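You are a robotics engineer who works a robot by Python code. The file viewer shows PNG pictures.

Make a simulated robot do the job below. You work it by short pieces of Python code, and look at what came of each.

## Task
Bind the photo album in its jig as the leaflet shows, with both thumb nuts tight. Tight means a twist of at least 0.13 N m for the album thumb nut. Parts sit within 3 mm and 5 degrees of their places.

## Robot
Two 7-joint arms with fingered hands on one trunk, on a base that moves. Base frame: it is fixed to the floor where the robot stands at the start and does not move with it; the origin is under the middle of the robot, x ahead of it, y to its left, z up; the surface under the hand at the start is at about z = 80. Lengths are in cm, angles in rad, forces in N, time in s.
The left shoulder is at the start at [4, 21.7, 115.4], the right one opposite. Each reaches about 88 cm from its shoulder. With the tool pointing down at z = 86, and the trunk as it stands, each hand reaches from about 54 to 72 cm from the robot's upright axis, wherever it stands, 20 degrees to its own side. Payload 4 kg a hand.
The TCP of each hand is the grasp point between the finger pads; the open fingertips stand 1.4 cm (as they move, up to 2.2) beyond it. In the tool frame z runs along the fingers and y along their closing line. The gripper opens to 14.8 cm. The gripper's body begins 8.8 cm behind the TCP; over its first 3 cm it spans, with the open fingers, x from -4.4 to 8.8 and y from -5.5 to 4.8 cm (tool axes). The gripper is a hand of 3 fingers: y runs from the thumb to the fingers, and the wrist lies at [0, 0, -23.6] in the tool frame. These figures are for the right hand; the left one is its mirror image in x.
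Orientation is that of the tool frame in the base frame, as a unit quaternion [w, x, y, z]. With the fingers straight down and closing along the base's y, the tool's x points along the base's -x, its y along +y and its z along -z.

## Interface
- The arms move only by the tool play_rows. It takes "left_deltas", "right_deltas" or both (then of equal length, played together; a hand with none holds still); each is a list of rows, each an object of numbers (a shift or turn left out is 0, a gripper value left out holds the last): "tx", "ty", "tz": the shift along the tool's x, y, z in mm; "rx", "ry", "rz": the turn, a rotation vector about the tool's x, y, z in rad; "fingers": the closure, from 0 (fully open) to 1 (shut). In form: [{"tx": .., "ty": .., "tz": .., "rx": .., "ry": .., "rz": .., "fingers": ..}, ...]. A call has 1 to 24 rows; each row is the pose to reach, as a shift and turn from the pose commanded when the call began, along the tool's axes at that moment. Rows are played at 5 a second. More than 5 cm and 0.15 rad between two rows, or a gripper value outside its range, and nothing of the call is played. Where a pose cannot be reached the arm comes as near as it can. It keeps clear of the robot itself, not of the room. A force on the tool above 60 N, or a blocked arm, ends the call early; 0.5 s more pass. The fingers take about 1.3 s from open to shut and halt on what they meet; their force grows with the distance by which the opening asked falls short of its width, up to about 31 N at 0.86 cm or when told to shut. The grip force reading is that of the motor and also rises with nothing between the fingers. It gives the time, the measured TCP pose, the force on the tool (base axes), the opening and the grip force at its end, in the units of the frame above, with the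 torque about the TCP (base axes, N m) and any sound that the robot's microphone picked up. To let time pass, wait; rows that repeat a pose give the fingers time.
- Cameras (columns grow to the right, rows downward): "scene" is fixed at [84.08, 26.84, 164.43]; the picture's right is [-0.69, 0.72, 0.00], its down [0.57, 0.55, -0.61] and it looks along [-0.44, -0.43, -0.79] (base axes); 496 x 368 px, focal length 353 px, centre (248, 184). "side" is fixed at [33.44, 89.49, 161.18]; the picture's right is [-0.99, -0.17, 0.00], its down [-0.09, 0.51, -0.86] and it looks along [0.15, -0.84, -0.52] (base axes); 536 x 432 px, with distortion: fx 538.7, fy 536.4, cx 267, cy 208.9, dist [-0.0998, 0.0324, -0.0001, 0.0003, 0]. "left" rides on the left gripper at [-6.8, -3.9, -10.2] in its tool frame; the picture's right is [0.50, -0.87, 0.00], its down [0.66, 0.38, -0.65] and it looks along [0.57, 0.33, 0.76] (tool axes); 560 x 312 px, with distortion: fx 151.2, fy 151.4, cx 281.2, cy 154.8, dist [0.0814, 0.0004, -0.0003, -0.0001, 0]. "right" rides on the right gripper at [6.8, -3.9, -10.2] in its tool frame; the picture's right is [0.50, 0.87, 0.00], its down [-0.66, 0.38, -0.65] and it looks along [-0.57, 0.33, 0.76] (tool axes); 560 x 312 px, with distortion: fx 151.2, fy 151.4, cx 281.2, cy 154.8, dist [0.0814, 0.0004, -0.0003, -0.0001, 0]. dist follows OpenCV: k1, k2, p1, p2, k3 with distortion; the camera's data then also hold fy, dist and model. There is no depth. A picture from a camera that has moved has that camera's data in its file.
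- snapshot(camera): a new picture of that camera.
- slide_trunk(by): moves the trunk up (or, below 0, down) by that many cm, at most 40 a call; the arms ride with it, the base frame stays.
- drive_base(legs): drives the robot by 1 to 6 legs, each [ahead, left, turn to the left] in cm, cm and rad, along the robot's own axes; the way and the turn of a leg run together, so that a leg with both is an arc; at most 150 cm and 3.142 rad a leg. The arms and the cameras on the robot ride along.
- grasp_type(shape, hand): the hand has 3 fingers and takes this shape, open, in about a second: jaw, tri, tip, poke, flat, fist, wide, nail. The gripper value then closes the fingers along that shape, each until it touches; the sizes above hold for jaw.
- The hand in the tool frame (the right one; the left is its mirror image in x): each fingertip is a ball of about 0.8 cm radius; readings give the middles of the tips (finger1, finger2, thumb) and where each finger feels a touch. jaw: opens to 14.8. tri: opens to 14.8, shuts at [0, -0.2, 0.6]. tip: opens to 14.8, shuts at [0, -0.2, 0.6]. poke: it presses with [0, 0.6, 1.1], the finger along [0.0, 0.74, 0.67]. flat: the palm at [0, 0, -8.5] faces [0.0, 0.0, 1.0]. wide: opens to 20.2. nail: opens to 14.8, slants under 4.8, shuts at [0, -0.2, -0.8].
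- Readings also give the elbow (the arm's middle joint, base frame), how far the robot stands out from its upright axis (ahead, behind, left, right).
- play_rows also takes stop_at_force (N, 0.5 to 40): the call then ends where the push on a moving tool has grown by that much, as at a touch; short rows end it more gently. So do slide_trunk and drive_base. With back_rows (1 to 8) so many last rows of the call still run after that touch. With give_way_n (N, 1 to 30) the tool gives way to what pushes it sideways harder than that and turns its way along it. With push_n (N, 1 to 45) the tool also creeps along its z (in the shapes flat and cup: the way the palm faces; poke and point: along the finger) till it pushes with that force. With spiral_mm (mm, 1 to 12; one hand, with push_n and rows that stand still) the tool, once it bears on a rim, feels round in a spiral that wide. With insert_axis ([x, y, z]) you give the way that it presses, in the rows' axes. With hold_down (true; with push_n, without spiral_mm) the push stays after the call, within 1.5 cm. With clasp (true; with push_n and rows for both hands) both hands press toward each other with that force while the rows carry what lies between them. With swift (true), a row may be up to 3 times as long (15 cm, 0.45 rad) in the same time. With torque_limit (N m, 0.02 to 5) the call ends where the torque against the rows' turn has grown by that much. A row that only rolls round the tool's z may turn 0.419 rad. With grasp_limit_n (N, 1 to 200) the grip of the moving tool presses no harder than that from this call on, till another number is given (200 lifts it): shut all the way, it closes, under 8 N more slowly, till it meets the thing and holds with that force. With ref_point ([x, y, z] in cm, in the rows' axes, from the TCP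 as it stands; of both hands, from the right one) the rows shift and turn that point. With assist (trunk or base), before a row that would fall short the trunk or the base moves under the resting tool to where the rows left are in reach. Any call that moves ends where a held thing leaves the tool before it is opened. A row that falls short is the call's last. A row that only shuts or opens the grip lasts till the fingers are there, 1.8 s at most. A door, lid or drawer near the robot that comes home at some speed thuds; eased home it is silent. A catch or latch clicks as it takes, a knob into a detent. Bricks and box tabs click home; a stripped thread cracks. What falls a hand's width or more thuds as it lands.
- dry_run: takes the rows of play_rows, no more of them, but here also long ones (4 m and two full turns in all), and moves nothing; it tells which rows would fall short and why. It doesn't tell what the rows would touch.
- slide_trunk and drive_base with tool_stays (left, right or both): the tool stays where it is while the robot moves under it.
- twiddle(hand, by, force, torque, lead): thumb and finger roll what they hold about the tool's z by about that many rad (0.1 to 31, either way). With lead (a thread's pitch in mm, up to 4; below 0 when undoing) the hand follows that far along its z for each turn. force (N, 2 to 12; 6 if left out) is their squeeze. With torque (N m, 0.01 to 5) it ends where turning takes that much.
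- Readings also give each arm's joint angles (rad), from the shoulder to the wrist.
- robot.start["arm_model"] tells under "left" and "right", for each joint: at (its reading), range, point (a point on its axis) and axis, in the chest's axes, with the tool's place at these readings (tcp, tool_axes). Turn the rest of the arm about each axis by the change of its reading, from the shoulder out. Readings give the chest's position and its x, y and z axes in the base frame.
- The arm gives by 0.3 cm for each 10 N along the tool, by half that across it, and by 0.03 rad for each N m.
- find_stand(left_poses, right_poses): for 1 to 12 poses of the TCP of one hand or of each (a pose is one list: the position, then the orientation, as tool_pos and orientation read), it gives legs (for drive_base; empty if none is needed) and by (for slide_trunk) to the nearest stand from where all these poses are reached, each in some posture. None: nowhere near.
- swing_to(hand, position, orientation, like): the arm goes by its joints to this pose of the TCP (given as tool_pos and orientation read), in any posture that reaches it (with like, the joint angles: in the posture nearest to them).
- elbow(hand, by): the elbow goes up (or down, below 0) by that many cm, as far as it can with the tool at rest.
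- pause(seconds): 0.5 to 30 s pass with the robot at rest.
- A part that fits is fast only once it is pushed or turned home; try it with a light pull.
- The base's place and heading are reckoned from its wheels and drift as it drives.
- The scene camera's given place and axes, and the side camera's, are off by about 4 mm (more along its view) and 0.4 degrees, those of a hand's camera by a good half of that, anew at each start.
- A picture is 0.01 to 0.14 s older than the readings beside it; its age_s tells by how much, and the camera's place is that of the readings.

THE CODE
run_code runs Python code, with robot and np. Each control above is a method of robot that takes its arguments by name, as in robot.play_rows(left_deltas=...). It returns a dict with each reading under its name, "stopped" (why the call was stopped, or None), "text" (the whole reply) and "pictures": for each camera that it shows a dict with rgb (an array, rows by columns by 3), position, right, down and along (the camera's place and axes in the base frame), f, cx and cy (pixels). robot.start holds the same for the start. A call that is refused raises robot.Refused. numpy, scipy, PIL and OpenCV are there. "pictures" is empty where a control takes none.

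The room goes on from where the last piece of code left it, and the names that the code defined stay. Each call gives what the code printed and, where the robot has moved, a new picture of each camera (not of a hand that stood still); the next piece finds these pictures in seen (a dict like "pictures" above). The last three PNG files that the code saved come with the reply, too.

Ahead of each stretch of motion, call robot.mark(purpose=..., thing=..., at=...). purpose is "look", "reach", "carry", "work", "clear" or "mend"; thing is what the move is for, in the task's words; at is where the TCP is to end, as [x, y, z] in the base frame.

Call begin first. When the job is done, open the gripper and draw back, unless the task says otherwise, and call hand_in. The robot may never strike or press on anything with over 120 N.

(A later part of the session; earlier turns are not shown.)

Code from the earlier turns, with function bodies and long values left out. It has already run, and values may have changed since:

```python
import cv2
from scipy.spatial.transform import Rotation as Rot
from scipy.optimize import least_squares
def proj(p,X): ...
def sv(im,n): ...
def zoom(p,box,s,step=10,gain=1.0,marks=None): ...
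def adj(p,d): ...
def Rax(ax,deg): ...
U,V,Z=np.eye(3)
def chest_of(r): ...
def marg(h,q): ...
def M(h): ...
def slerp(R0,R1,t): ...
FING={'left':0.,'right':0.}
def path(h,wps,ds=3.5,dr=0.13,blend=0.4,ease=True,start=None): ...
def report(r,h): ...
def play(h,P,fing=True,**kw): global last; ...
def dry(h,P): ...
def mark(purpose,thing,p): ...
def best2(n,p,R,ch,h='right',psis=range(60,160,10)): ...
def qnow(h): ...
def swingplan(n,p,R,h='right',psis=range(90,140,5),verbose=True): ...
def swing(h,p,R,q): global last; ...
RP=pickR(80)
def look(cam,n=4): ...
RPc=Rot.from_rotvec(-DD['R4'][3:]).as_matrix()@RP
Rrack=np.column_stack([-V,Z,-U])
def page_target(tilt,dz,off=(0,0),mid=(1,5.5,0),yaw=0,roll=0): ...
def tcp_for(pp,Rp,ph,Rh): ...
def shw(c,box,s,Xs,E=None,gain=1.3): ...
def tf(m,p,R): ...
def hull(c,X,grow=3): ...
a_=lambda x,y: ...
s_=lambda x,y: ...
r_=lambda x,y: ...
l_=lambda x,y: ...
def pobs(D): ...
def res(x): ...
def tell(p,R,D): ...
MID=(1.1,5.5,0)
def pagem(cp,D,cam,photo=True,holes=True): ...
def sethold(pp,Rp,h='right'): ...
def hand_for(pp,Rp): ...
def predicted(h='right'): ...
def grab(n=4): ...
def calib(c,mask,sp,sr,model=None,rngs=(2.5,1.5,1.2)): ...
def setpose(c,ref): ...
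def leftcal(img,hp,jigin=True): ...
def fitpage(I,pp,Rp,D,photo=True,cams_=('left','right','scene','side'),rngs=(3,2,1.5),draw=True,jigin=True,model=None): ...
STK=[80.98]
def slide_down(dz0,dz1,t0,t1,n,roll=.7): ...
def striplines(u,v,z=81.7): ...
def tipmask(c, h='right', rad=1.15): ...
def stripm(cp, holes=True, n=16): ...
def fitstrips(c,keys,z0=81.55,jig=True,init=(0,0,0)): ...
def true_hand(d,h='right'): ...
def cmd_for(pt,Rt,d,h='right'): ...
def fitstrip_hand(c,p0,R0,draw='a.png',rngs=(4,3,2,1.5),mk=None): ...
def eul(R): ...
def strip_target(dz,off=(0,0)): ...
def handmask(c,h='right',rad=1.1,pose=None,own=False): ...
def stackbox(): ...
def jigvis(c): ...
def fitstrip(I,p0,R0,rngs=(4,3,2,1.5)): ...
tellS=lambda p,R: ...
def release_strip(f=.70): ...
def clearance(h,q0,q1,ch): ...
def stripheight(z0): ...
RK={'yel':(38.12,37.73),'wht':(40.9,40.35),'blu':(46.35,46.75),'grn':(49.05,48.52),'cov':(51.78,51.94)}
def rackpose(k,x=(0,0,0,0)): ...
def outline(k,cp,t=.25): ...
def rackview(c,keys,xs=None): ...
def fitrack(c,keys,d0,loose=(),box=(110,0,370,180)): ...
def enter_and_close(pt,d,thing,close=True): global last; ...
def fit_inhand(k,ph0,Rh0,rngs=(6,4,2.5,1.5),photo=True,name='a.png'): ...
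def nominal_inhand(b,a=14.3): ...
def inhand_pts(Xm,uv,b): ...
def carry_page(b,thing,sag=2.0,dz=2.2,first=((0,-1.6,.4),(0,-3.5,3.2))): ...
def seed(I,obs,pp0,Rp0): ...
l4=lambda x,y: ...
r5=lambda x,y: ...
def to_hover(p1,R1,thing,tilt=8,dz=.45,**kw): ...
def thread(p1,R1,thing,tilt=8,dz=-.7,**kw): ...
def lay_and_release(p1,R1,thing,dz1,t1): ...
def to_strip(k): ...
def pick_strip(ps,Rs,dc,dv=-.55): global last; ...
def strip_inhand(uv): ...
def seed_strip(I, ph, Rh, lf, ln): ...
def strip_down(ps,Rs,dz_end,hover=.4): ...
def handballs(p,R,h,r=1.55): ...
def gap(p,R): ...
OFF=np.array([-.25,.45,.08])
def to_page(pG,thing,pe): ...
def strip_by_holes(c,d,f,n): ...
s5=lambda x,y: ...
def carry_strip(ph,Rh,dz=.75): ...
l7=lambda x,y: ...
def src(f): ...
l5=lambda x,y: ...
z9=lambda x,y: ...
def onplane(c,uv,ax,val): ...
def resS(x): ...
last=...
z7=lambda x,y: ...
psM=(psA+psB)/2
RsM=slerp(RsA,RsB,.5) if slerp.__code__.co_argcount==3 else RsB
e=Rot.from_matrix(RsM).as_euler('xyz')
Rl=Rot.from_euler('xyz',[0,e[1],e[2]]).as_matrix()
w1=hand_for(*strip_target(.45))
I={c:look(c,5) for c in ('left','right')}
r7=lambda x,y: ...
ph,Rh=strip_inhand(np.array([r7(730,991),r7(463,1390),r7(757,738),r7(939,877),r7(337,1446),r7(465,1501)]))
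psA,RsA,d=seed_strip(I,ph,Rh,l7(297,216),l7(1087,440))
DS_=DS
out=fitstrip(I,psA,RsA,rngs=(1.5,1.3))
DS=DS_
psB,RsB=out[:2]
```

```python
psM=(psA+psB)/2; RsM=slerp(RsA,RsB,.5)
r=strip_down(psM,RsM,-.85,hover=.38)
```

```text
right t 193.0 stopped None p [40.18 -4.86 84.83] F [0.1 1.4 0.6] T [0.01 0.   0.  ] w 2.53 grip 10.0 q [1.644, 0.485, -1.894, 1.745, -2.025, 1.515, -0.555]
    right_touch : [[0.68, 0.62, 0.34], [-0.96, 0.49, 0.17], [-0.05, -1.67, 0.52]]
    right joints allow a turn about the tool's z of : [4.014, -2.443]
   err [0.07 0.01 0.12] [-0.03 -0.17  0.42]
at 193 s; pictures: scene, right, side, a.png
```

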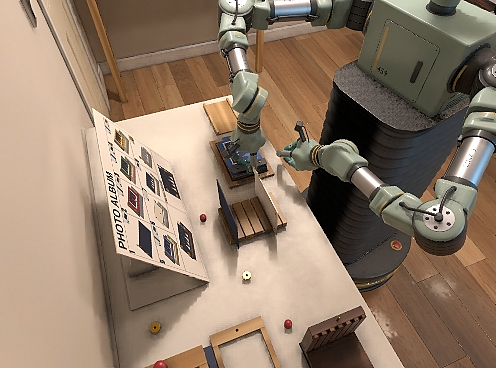

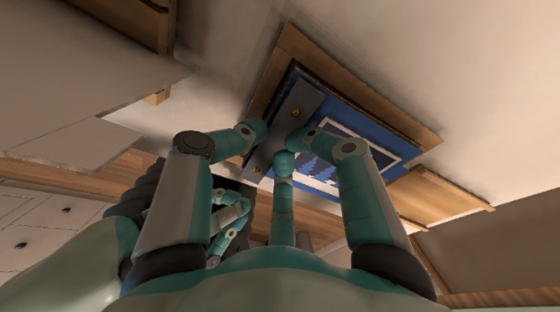

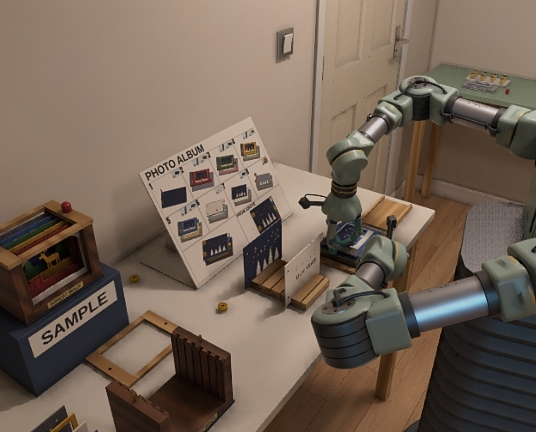

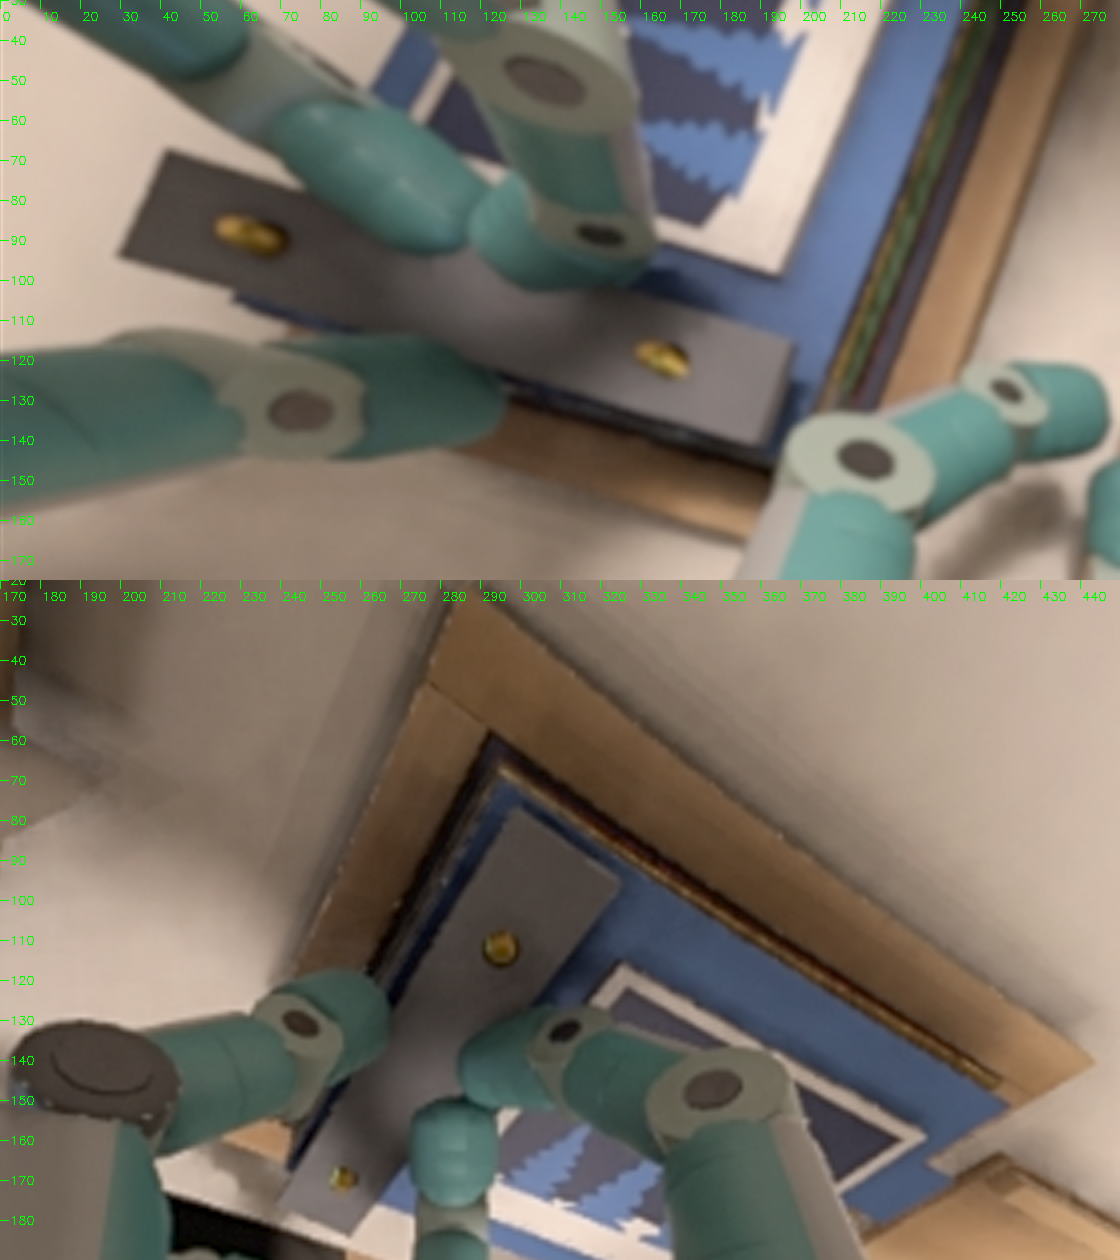

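```python
r=release_strip(.72)
STK[0]=83.45
stripheight(83.25)
sv(zoom(look('left',3),(0,0,290,180),4,gain=1.3),'a.png')
cs=look('side',6); cc=look('scene',6)
RK['wht']=(40.85,41.2)
def ol(c): return [tf(outline(k,rackpose(k)[1].T@(c['position']-rackpose(k)[0])),*rackpose(k))[0] for k in RK]
sv(np.hstack([shw(cs,(235,210,335,320),7,ol(cs)),shw(cc,(205,150,295,260),7,ol(cc))]),'b.png')
```

```text
right t 195.9 stopped None p [ 41.65 -12.02  93.74] F [-0.9  0.3  1.1] T [0.03 0.01 0.  ] w 2.83 grip 0.1 q [1.84, 0.668, -1.892, 1.812, -1.916, 1.641, -0.764]
    right joints allow a turn about the tool's z of : [4.363, -2.269]
   err [-0.02 -0.16 -0.09] [0. 0. 0.]
left cal [0.03 0.07 0.03] [-0.   -0.    0.02] 52 0.05 tips [[57.6, 87.3], [162.4, 118.9]]
strip at [39.91 -4.5  83.21] [ 0.4 -0.3  0.5] 37 0.09
at 196 s; pictures: scene, right, side, a.png, b.png
```

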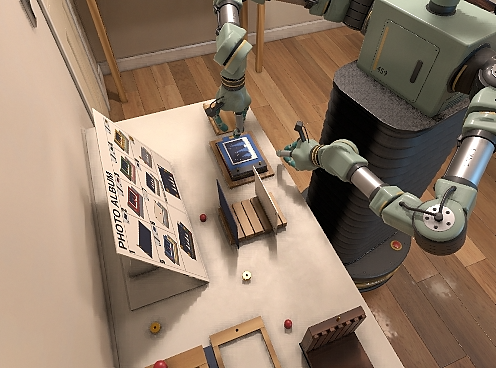

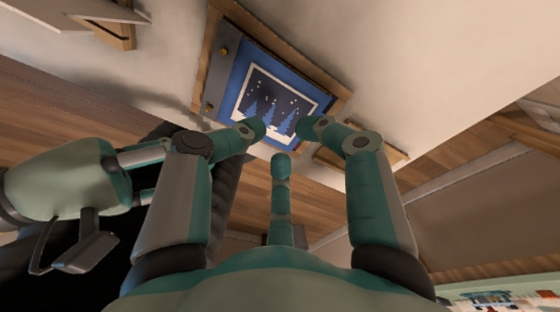

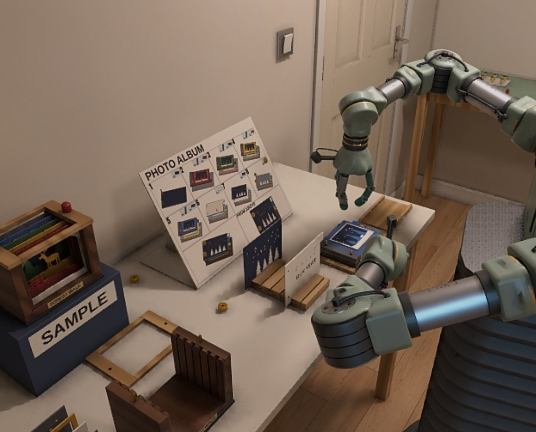

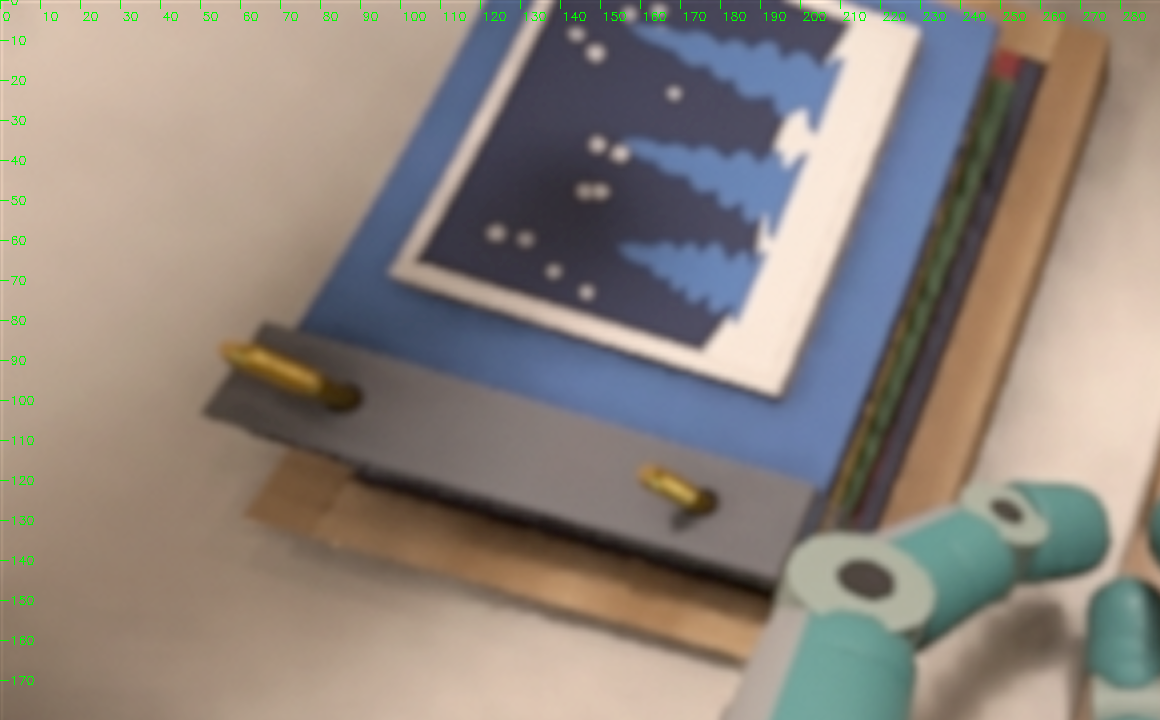

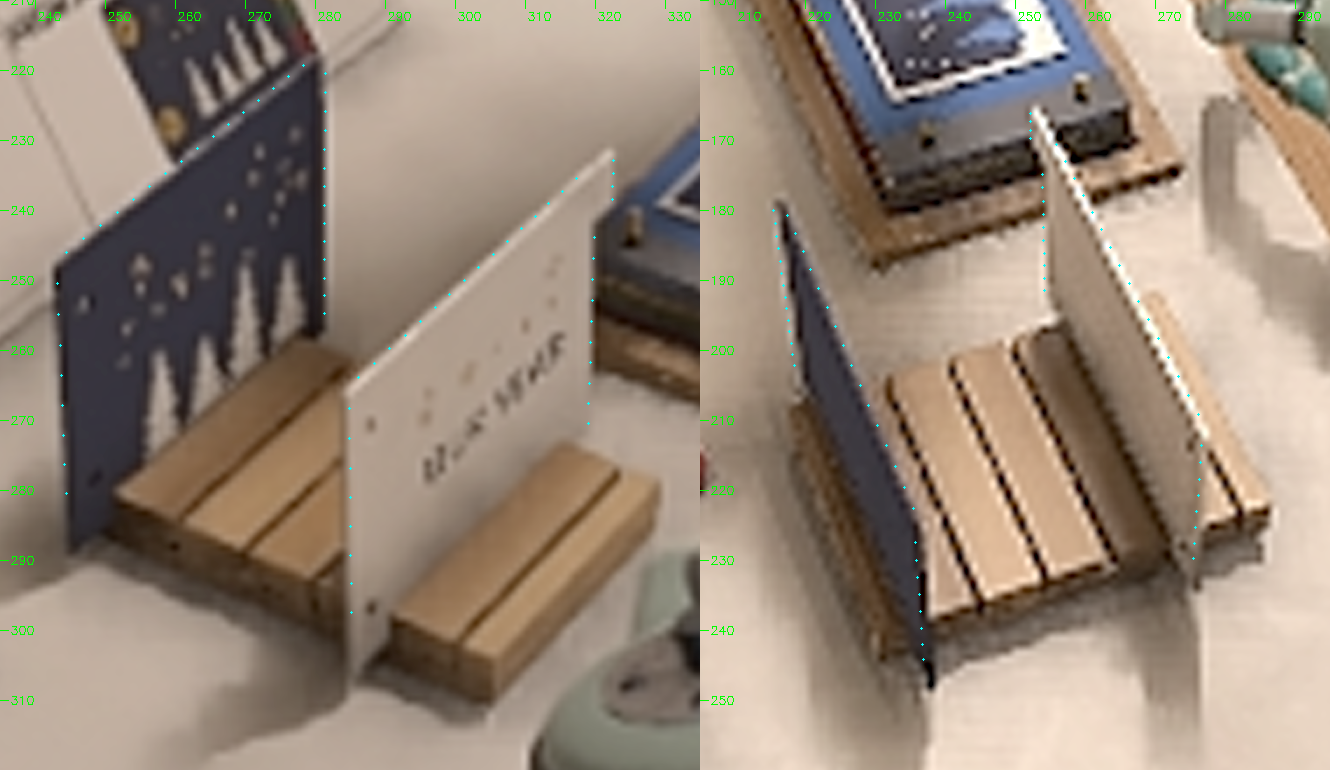

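```python
def envgap(p,R,r=1.55,h='right',skip=()):
    C_,rr=handballs(p,R,h,r)
    bx=lambda lo,hi:(np.linalg.norm(np.maximum(0,np.maximum(np.array(lo)-C_,C_-hi)),axis=1)-rr).min().round(2)
    return dict(stack=bx([34.2,-20.2,80],[45.7,-3.2,STK[0]]),far=bx([43.2,-4.7,80],[43.6,-4.3,84.9]),near=bx([36.2,-4.7,80],[36.6,-4.3,84.9]),rack=bx([36,5,80],[53,16.5,82.3]))
for zg_ in (86.3,86.6,87.0,88.3):
    pG=np.array([41.45,3.2,zg_])
    print(zg_)
    for p_ in [pG,pG-1.5*RP[:,2],pG-3.6*RP[:,2],pG-6.6*RP[:,2]+[0,0,.9]]:
        print('  ',p_.round(1),envgap(p_,RP),gap(p_,RP)[0])
print('blue',envgap(np.array([46.41,3.2,86.3]),RP))
print('cov',[envgap(np.array([52.2,3.2,86.3])-k*RP[:,2],RP) for k in (0,3.6)])
```

```text
86.3
   [41.4  3.2 86.3] {'stack': np.float64(-0.59), 'far': np.float64(-0.7), 'near': np.float64(1.92), 'rack': np.float64(2.0)} 4.5
   [41.4  1.7 86.6] {'stack': np.float64(-0.83), 'far': np.float64(-0.54), 'near': np.float64(1.82), 'rack': np.float64(3.12)} 4.2
   [41.4 -0.3 86.9] {'stack': np.float64(-0.95), 'far': np.float64(-0.68), 'near': np.float64(1.74), 'rack': np.float64(4.98)} 4.2
   [41.4 -3.3 88.3] {'stack': np.float64(0.47), 'far': np.float64(0.29), 'near': np.float64(3.12), 'rack': np.float64(8.24)} 5.5
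86.6
   [41.4  3.2 86.6] {'stack': np.float64(-0.29), 'far': np.float64(-0.7), 'near': np.float64(2.18), 'rack': np.float64(2.27)} 4.5
   [41.4  1.7 86.9] {'stack': np.float64(-0.53), 'far': np.float64(-0.54), 'near': np.float64(2.1), 'rack': np.float64(3.33)} 4.1
   [41.4 -0.3 87.2] {'stack': np.float64(-0.65), 'far': np.float64(-0.68), 'near': np.float64(2.03), 'rack': np.float64(5.14)} 4.2
   [41.4 -3.3 88.6] {'stack': np.float64(0.77), 'far': np.float64(0.53), 'near': np.float64(3.4), 'rack': np.float64(8.39)} 5.5
87.0
   [41.4  3.2 87. ] {'stack': np.float64(0.01), 'far': np.float64(-0.68), 'near': np.float64(2.41), 'rack': np.float64(2.63)} 4.4
   [41.4  1.7 87.3] {'stack': np.float64(-0.31), 'far': np.float64(-0.54), 'near': np.float64(2.47), 'rack': np.float64(3.63)} 4.1
   [41.4 -0.3 87.6] {'stack': np.float64(-0.25), 'far': np.float64(-0.68), 'near': np.float64(2.43), 'rack': np.float64(5.38)} 4.2
   [41.4 -3.3 89. ] {'stack': np.float64(1.17), 'far': np.float64(0.88), 'near': np.float64(3.77), 'rack': np.float64(8.61)} 5.6
88.3
   [41.4  3.2 88.3] {'stack': np.float64(1.07), 'far': np.float64(0.14), 'near': np.float64(3.22), 'rack': np.float64(3.83)} 4.5
   [41.4  1.7 88.6] {'stack': np.float64(0.77), 'far': np.float64(-0.16), 'near': np.float64(3.72), 'rack': np.float64(4.7)} 4.2
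   [41.4 -0.3 88.9] {'stack': np.float64(1.05), 'far': np.float64(-0.34), 'near': np.float64(3.73), 'rack': np.float64(6.25)} 4.3
   [41.4 -3.3 90.3] {'stack': np.float64(2.47), 'far': np.float64(2.08), 'near': np.float64(5.01), 'rack': np.float64(9.39)} 5.9
blue {'stack': np.float64(0.1), 'far': np.float64(0.78), 'near': np.float64(5.3), 'rack': np.float64(2.0)}
cov [{'stack': np.float64(3.31), 'far': np.float64(4.25), 'near': np.float64(10.64), 'rack': np.float64(2.0)}, {'stack': np.float64(3.49), 'far': np.float64(3.68), 'near': np.float64(10.15), 'rack': np.float64(4.98)}]
at 196 s; pictures: none, as the robot has not moved
```

```python
ch=chest_of(last)
def RPp(pitch): return Rax(U,-(pitch-10))@RP
print(RPp(25)[:,2].round(2))
for pitch in (15,20,25,30):
  for b_ in (5.3,6.3,7.3):
    Rg_=RPp(pitch); zt=80.74+b_+.5*np.sin(np.radians(pitch)); pG=np.array([41.45,3.7-.5*np.cos(np.radians(pitch)),zt])
    gs=[envgap(pG-k*Rg_[:,2]+[0,0,u_],Rg_) for k,u_ in ((0,0),(1.3,.3),(2.2,.8),(3.2,1.5),(6,3))]
    Rh_=Rg_.T@Rrack; ph_=np.array([0,-.2,.5])-Rh_@[14.3,b_,0]
    pH,RH=tcp_for(*page_target(9,-.9,mid=MID),ph_,Rh_)
    b1=best2('pre',pG,Rg_,ch,psis=range(90,150,5)); b2=best2('pre',pH,RH,ch,psis=range(90,150,5))
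    print(pitch,b_,'stack',[float(g['stack']) for g in gs],'far',[float(g['far']) for g in gs],'| pick',b1[0],b1[1],'| place',b2[0],b2[1],None if b2[2] is None else b2[2].round(2))
```

```text
[ 0.    0.91 -0.42]
15 5.3 stack [-0.35, -0.38, 0.05, 1.01, 3.24] far [-0.58, -0.54, -0.74, -0.37, 2.47] | pick 0.38 120 | place 0.37 125 [ 1.31  0.93 -2.09  1.14 -2.49 -1.64  1.38]
15 6.3 stack [0.4, 0.42, 1.05, 2.01, 4.24] far [-0.37, -0.36, 0.01, 0.59, 3.43] | pick 0.37 120 | place 0.4 125 [ 1.3   0.9  -2.09  1.08 -2.47 -1.68  1.41]
15 7.3 stack [1.35, 1.38, 2.05, 3.01, 5.24] far [0.5, 0.53, 0.79, 1.58, 4.36] | pick 0.36 120 | place 0.42 125 [ 1.29  0.87 -2.08  1.01 -2.44 -1.73  1.45]
20 5.3 stack [-0.07, -0.06, 0.7, 1.74, 4.2] far [-0.63, -0.66, -0.3, 0.32, 3.27] | pick 0.27 120 | place 0.41 125 [ 1.29  0.86 -2.08  1.02 -2.45 -1.81  1.48]
20 6.3 stack [0.89, 0.91, 1.7, 2.74, 5.2] far [0.15, 0.18, 0.4, 1.3, 4.24] | pick 0.26 120 | place 0.44 125 [ 1.28  0.83 -2.08  0.95 -2.42 -1.86  1.52]
20 7.3 stack [1.64, 1.9, 2.7, 3.74, 6.2] far [1.05, 1.04, 1.33, 2.3, 5.22] | pick 0.25 125 | place 0.48 125 [ 1.27  0.8  -2.07  0.88 -2.39 -1.92  1.56]
25 5.3 stack [0.44, 0.48, 1.35, 2.47, 5.16] far [-0.18, -0.15, 0.04, 1.04, 4.07] | pick 0.22 125 | place 0.47 125 [ 1.28  0.8  -2.07  0.9  -2.4  -1.99  1.59]
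25 6.3 stack [1.11, 1.48, 2.35, 3.47, 6.16] far [0.68, 0.65, 0.97, 2.04, 5.05] | pick 0.21 125 | place 0.41 125 [ 1.26  0.76 -2.06  0.81 -2.35 -2.06  1.64]
25 7.3 stack [1.94, 2.47, 3.35, 4.47, 7.16] far [1.4, 1.4, 1.95, 3.03, 6.04] | pick 0.2 125 | place 0.31 135 [ 1.31  0.69 -2.25  0.71 -2.13 -2.16  1.65]
30 5.3 stack [0.63, 1.07, 2.02, 3.22, 6.12] far [0.41, 0.35, 0.63, 1.78, 4.84] | pick 0.15 130 | place 0.35 110 [ 1.15  0.74 -1.74  0.75 -2.52 -2.21  1.84]
30 6.3 stack [1.42, 2.07, 3.02, 4.22, 7.12] far [1.02, 1.01, 1.61, 2.78, 5.84] | pick 0.15 130 | place 0.24 100 [ 1.09  0.7  -1.53  0.64 -2.57 -2.34  1.99]
30 7.3 stack [2.33, 3.07, 4.02, 5.22, 8.12] far [1.85, 1.87, 2.59, 3.77, 6.84] | pick 0.14 130 | place 0.09 90 [ 1.05  0.62 -1.34  0.49 -2.58 -2.53  2.16]
at 196 s; pictures: none, as the robot has not moved
```

```python
RP10,RPc10=RP.copy(),RPc.copy()
pitch=22; RP=Rax(U,-(pitch-10))@RP10; RPc=Rax(U,-(pitch-10))@RPc10
bW=7.0; pGw=np.array([41.08+.42,3.7-.5*np.cos(np.radians(pitch)),80.74+bW+.5*np.sin(np.radians(pitch))]); print(pGw)
pe=np.array([42.5,-8.5,94.5]); q1=swingplan('pre',pe,RPc,verbose=False,psis=range(115,135,5)); cl_=clearance('right',qnow('right'),q1,chest_of(last)); print(cl_,q1.round(2),marg('right',q1).min().round(2))
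pPre=pGw+OFF-3.4*RP[:,2]+[0,0,.9]
print(envgap(pPre-OFF,RP),gap(pPre,RP))
if min(cl_.values())>1.5:
    mark('reach','the white sheet',pPre)
    swing('right',pe,RPc,q1)
    P=path('right',[(pPre-3*RP[:,2]+[0,0,1.0],RPc,.86),(pPre,RPc,.895)],ds=1.6)
    if dry('right',P+[(pGw+OFF,RPc,.895)]):
        play('right',P,stop_at_force=5); print(last['right_fingertips'])
        cR=look('right',6)
        RKP,dg=fitrack(cR,list(RK),np.r_[.16,-.5,-.15,np.radians([0,-.1,-.2])],loose=('wht',),box=(170,0,430,180))
```

```text
[41.5    3.236 87.927]
{'rack': np.float64(6.1), 'jig': np.float64(6.2), 'posts': np.float64(7.1), 'strips': np.float64(11.8), 'table': np.float64(9.7), 'leaf': np.float64(8.8), 'lhand': np.float64(6.7)} [ 1.85  0.91 -2.43  1.7  -2.6  -0.76 -0.38] 0.13
{'stack': np.float64(3.21), 'far': np.float64(1.78), 'near': np.float64(5.61), 'rack': np.float64(7.03)} (np.float64(4.8), array([36.4, -2.9, 91.6]), array([30.7, -2.7, 88.1]))
right t 200.7 stopped None p [42.54 -8.61 94.54] F [ 0.3  0.1 -0.4] T [-0.   -0.02 -0.03] w 2.83 grip 0.1 q [1.861, 0.918, -2.44, 1.726, -2.595, -0.74, -0.398]
dry: 9 every row is in reach
right t 205.4 stopped None p [41.04  0.78 90.01] F [0.6 0.4 0.9] T [-0.02 -0.01  0.01] w 1.4 grip 0.1 q [1.641, 0.763, -2.248, 1.749, -2.536, -0.473, -0.618]
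    right joints allow a turn about the tool's z of : [3.84, -2.618]
   err [-0.21  0.25 -0.17] [ 0.15 -0.19  0.03]
[[1.25, 0.82, 0.56], [-1.31, 0.63, 0.55], [0.01, -1.52, 0.58]]
54 0.27 0.76 cam [ 0.03 -0.83 -0.19] [ 0.51 -0.12 -0.16]
wht [-0.37 -0.16 -0.08 -0.01] edge at b=5.2, 7.6: [40.66  2.99 85.93] [40.78  2.99 88.33]
cov [-0.04  0.05  0.02 -0.  ] edge at b=5.2, 7.6: [51.85  3.09 85.94] [51.91  3.09 88.34]
true TCP [41.11  0.03 89.89] [0.9 0.  0.1]
at 205 s; pictures: scene, right, side, a.png
```

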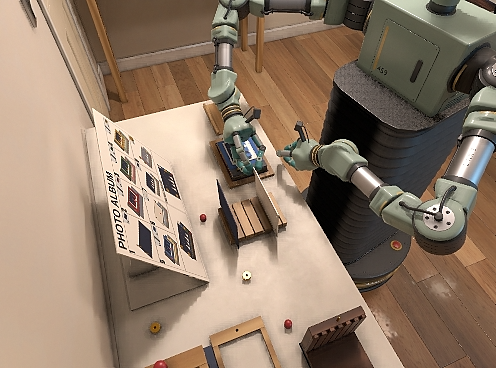

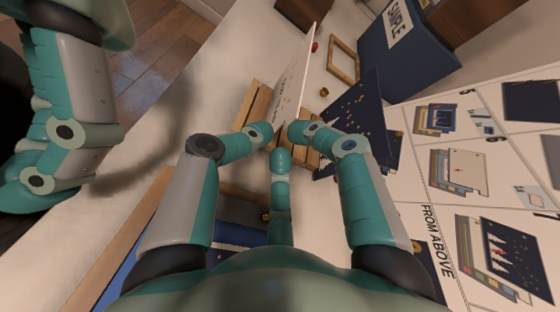

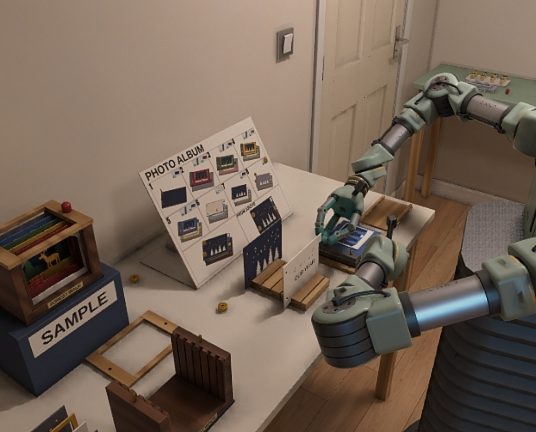

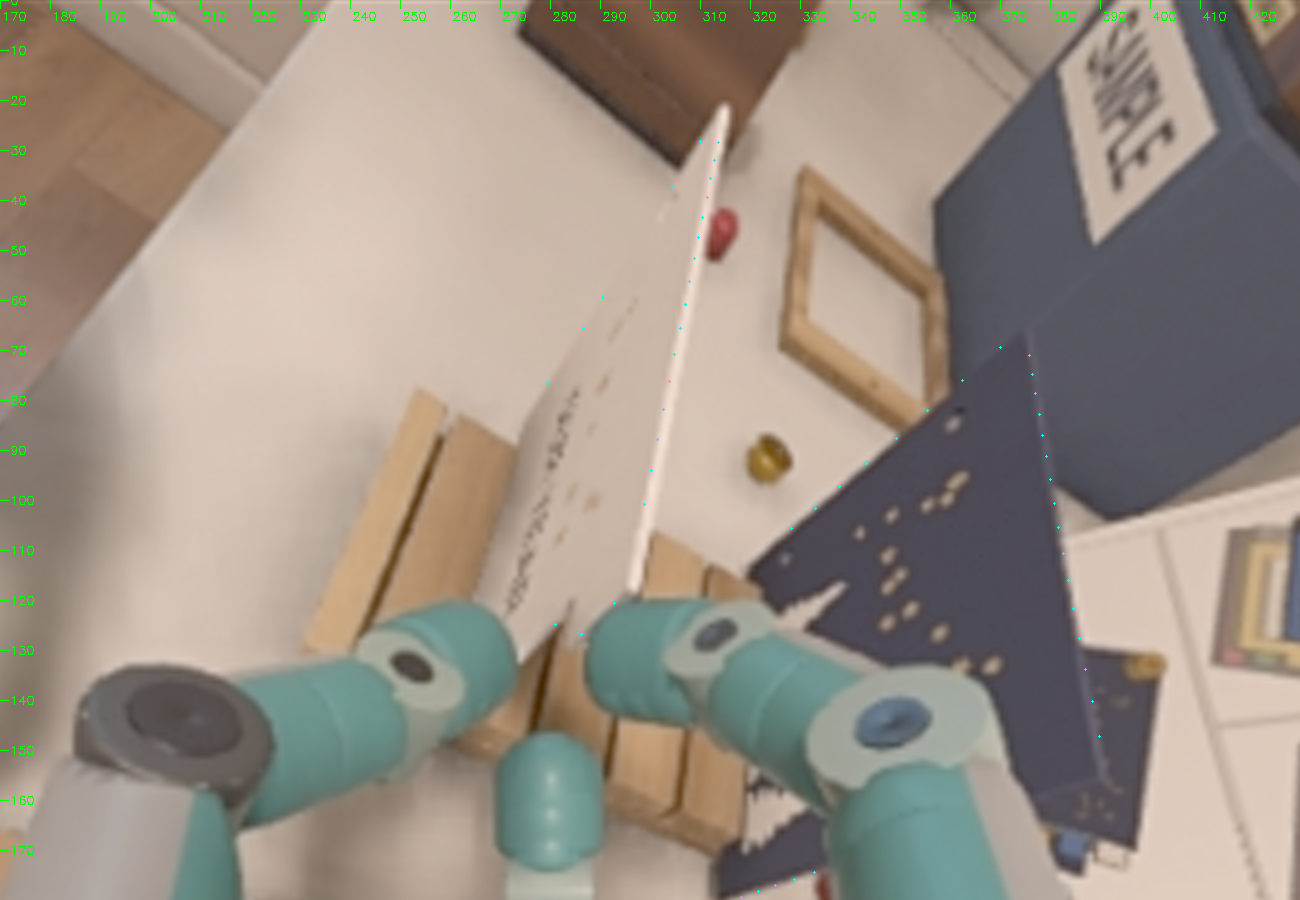

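```python
cs=look('side',6); cc=look('scene',6)
sv(np.hstack([shw(cs,(265,200,365,320),7,ol(cs)),shw(cc,(225,130,315,250),7,ol(cc))]),'b.png')
sv(zoom(cR,(250,10,340,170),7,gain=1.2),'a.png')
print(last.get('right_touch'))
```

```text
None
at 205 s; pictures: b.png, a.png
```

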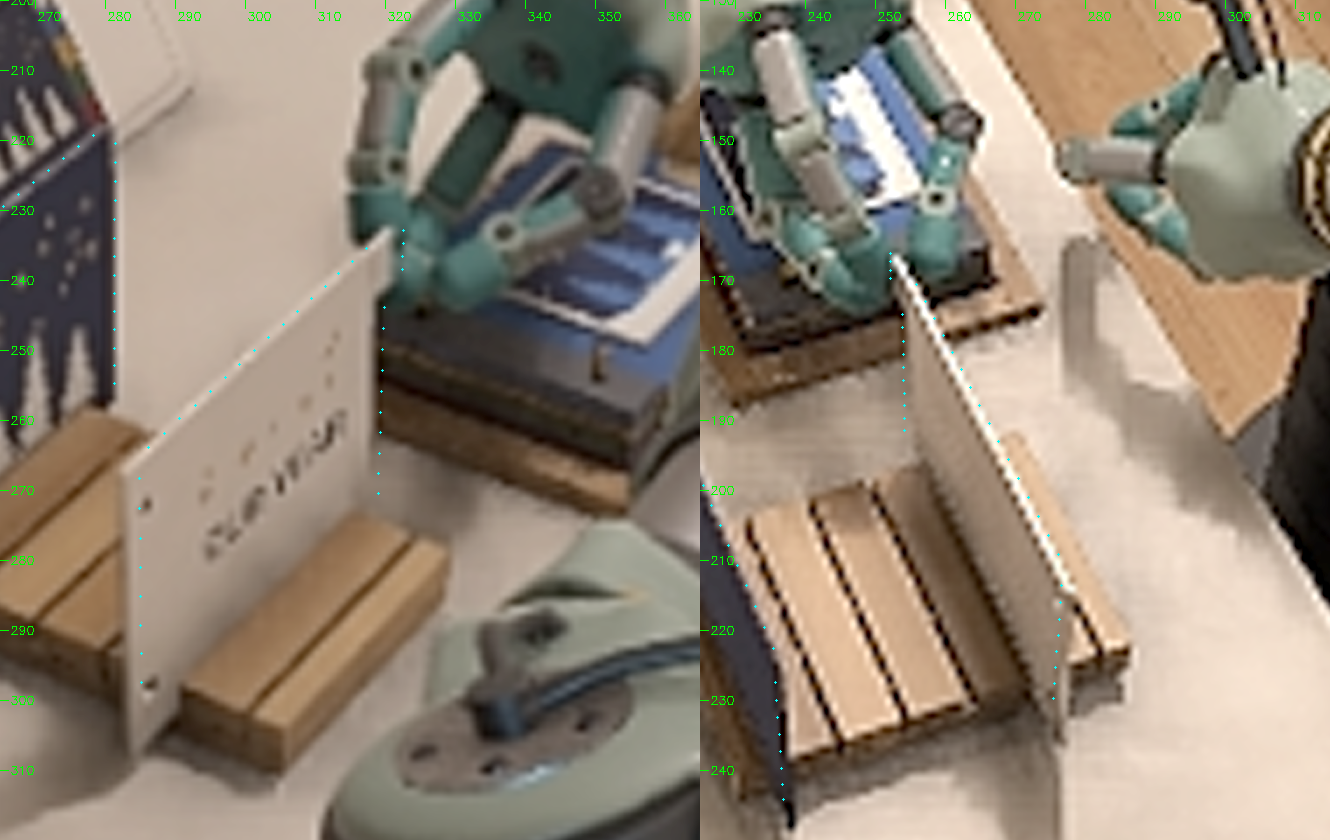

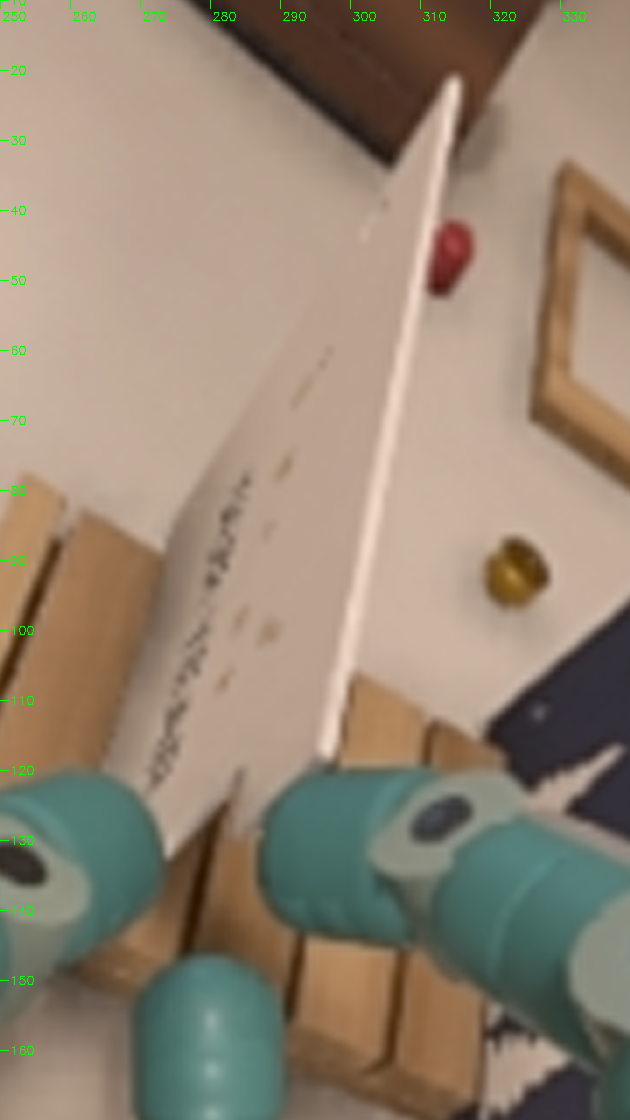

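```python
zr=lambda x,y:(250+x/7,10+y/7); z5=lambda x,y:(170+x/5,y/5); zs=lambda x,y:(265+x/7,200+y/7); zc=lambda x,y:(225+(x-700)/7,130+y/7)
OBS=[('r','wht',(0,11,0),zr(455,75)),('r','wht',(16.2,11,0),zr(327,757)),('r','wht',(16.2,8.8,.06),zr(238,835)),('r','wht',(15,8.8,.06),zr(240,770)),
('r','cov',(-.35,11.55,0),z5(1028,330)),('r','cov',(15.05,11.55,0),z5(1101,775)),('r','cov',(15.05,0,0),z5(717,895)),
('s','wht',(0,11,0),zs(125,470)),('s','wht',(0,0,0),zs(131,760)),('s','wht',(16.2,11,0),zs(388,227)),('s','wht',(1.1,9,.12),zs(146,504)),('s','wht',(1.1,2,.12),zs(151,684)),
('c','wht',(0,11,0),zc(1075,598)),('c','wht',(16.2,11,0),zc(893,256)),('c','wht',(0,0,0),zc(1063,742))]
d0=np.r_[.16,-.5,-.15,np.radians([0,-.1,-.2])]
def rs(x):
    CC={'r':adj(cR,x[:6]),'s':cs,'c':cc}; PP_={'wht':rackpose('wht',x[6:10]),'cov':rackpose('cov',x[10:14])}
    r=[((proj(CC[c],(PP_[k][0]+PP_[k][1]@X)[None])[0]-uv)/.6) for c,k,X,uv in OBS]
    return np.r_[np.ravel(r),(x[:3]-d0[:3])/.15,(x[3:6]-d0[3:])/.004,x[6:10]/[.15,.4,1,.015],x[10:14]/[.08,.08,.08,.004]]
s=least_squares(rs,np.r_[d0,np.zeros(8)],loss='soft_l1'); x=s.x; print((s.fun[:2*len(OBS)]*.6).round(1)); print(x[:3].round(2),np.degrees(x[3:6]).round(2),x[6:].round(2))
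dg=x[:6]; pw,Rw=rackpose('wht',x[6:10])
for X in ([15,0,0],[14.3,7,0],[15,7,0],[16.2,8.8,0],[16.2,11,0]): print(X,(pw+Rw@X).round(2))
pt,Rt=true_hand(dg); print('TCP',pt.round(2),'tips',[(pt+Rt@t).round(2) for t in last['right_fingertips']])
sv(shw(adj(cR,dg),(250,10,340,170),7,[tf(outline('wht',Rw.T@(cR['position']-pw)),pw,Rw)[0]],gain=1.2),'a.png')
```

```text
[-0.3  0.4  0.6 -1.5 -1.1  0.1  0.8 -0.2 -0.1 -0.4 -0.2  0.3  0.3  1.2 -0.1  0.   0.  -1.2  0.1 -0.1  0.4  0.4  0.2  0.1 -0.8 -1.5  0.1  0.1 -0.3 -0.3]
[ 0.18 -0.4  -0.09] [-0.23 -0.14 -0.22] [-0.03  0.12  0.5   0.01 -0.06  0.05  0.1  -0.  ]
[15, 0, 0] [40.87  3.57 80.74]
[14.3, 7, 0] [41.18  4.27 87.73]
[15, 7, 0] [41.18  3.57 87.73]
[16.2, 8.8, 0] [41.27  2.37 89.53]
[16.2, 11, 0] [41.37  2.37 91.73]
TCP [41.26  0.33 89.9 ] tips [array([42.08,  1.32, 90.86]), array([41.89,  0.35, 88.48]), array([39.74,  0.87, 89.7 ])]
at 205 s; pictures: a.png
```

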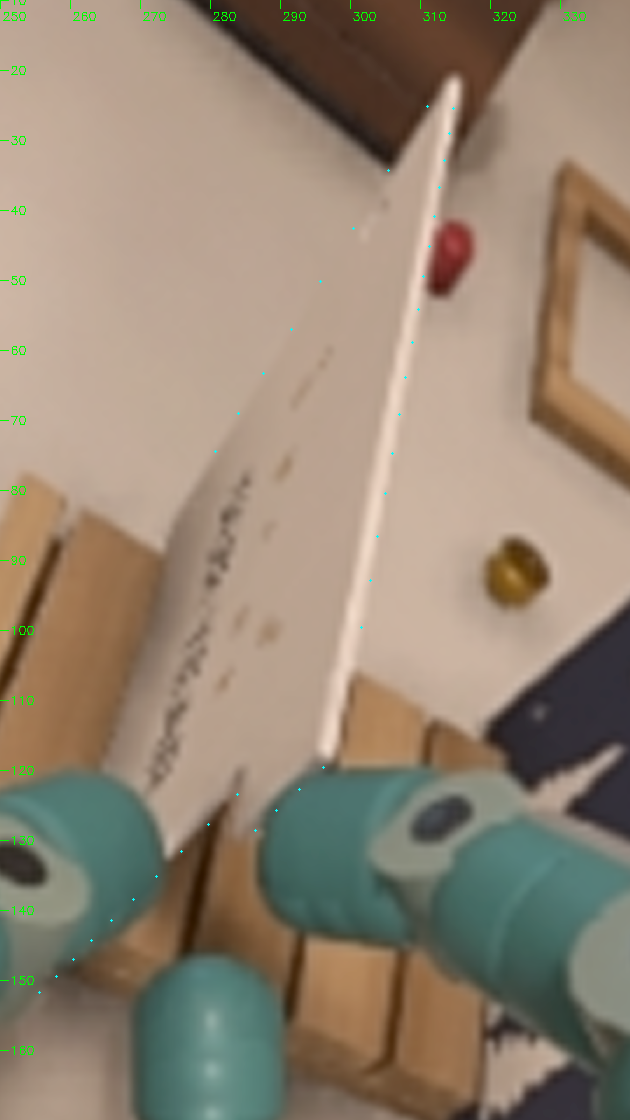

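```python
thing='the white sheet'
pG,RG=cmd_for(np.array([41.62,3.82,87.93]),RP,dg); p0,R0=M('right')
mark('reach',thing,pG)
w0=np.array([pG[0],p0[1]+.05,p0[2]-.35])
P=[(w0,RG,.86)]+path('right',[(pG-1.6*RP[:,2]+[0,0,.15],RG,.86),(pG,RG,.87)],ds=.6,blend=.3,start=(w0,RG,.86))
r=play('right',P,stop_at_force=3.5); print(last['right_fingertips'])
a=zoom(look('right',2),(200,20,360,200),4,gain=1.3)
if not r['stopped']:
    last=robot.play_rows(right_deltas=[{'fingers':1.0}]); FING['right']=1.; report(last,'right'); print(last['right_fingertips'])
sv(np.hstack([a,zoom(look('right',2),(200,20,360,200),4,gain=1.3)]),'a.png')
```

```text
right t 207.8 stopped None p [41.38  4.22 88.13] F [-1.   0.2  0.3] T [0.   0.02 0.03] w 1.97 grip 0.0 q [1.571, 0.677, -2.197, 1.689, -2.515, -0.426, -0.653]
    right joints allow a turn about the tool's z of : [4.014, -2.618]
   err [ 0.   -0.06  0.08] [-0.34  0.3  -0.09]
[[1.64, 0.9, 0.63], [-1.54, 0.95, 0.6], [0.06, -1.75, 0.6]]
right t 209.0 stopped None p [41.4   4.22 88.13] F [0.2 0.8 1.1] T [-0.02  0.04  0.01] w 0.05 grip 31.1 q [1.571, 0.677, -2.196, 1.689, -2.515, -0.424, -0.653]
    left_mean force : [-0.13, -0.21, 0.07]
    right_mean force : [-0.46, 0.23, 0.29]
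    right_touch : [None, None, [-0.03, -0.6, 0.65]]
    right joints allow a turn about the tool's z of : [4.014, -2.618]
[[0.51, 0.35, 0.58], [-0.62, 0.34, 0.59], [0.08, -1.0, 0.57]]
at 209 s; pictures: scene, right, side, a.png
```

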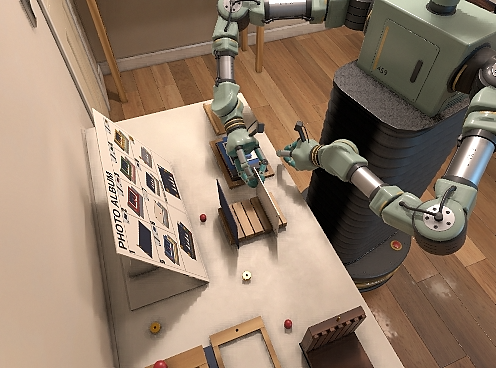

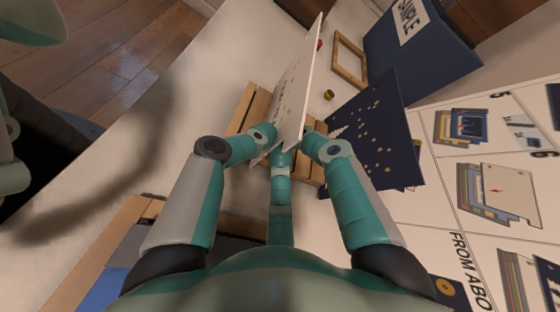

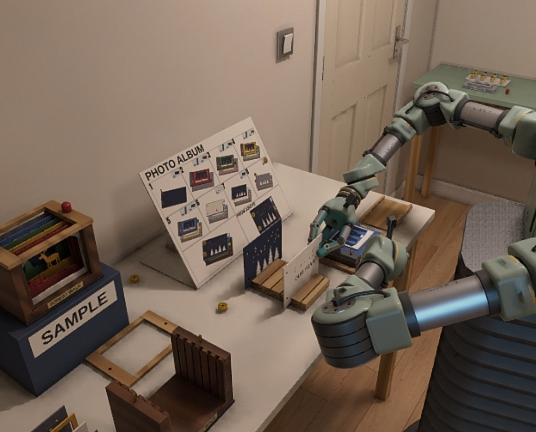

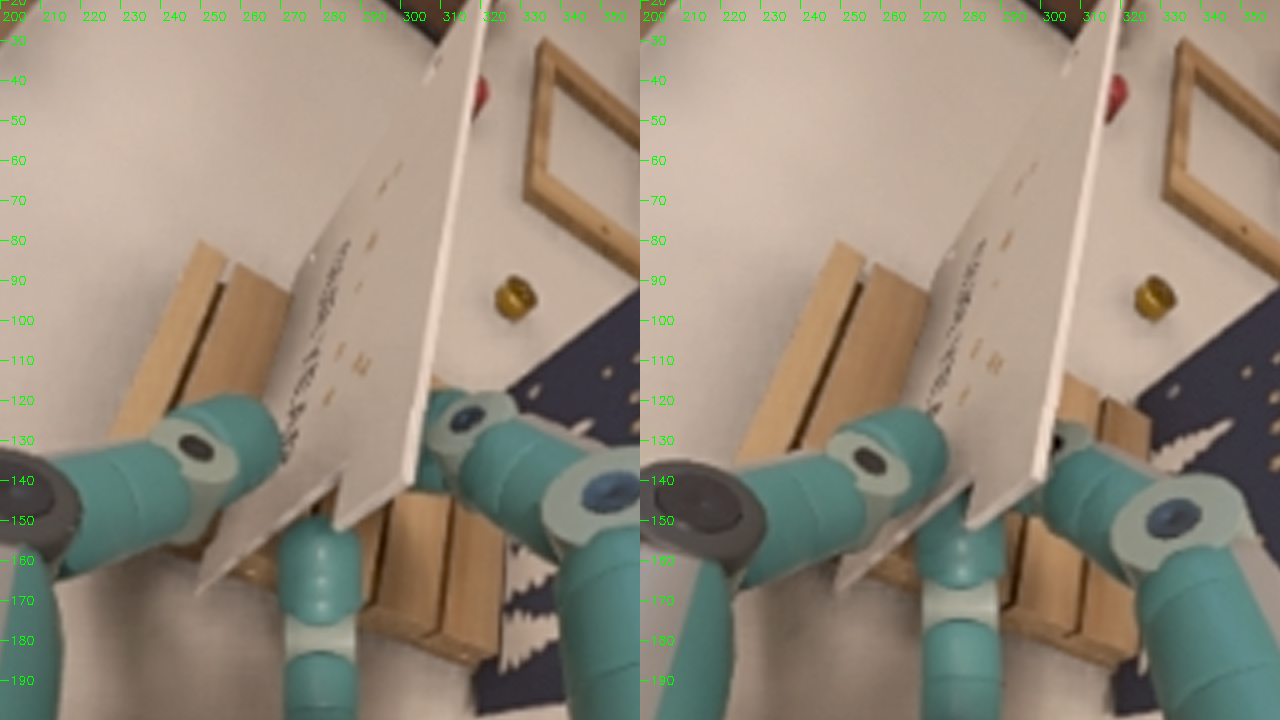

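```python
p0,R0=M('right'); pe=p0+[0,-2.2,5.0]
mark('carry',thing,pe)
r=play('right',path('right',[(p0+[0,-.4,1.6],R0),(pe,R0)],ds=1.1,blend=.3)); print(last['right_fingertips'])
cs=look('side',3)
sv(np.hstack([zoom(look('right',3),(200,0,360,200),4,gain=1.3),zoom(cs,(265,180,365,313),6,gain=1.3)[:800] if False else cv2.resize(zoom(cs,(265,180,365,305),6,gain=1.3),(640,800))]),'a.png')
```

```text
right t 210.8 stopped None p [41.46  2.04 93.15] F [-1.1  0.2 -1.3] T [-0.03 -0.    0.01] w 0.2 grip 31.3 q [1.735, 0.733, -2.278, 1.773, -2.52, -0.452, -0.56]
    right_touch : [None, None, [-0.01, -0.46, 0.53]]
    right joints allow a turn about the tool's z of : [3.84, -2.618]
   err [0.06 0.02 0.02] [-0.06  0.08  0.17]
[[0.42, 0.28, 0.44], [-0.55, 0.24, 0.51], [-0.04, -0.83, 0.47]]
at 211 s; pictures: scene, right, side, a.png
```

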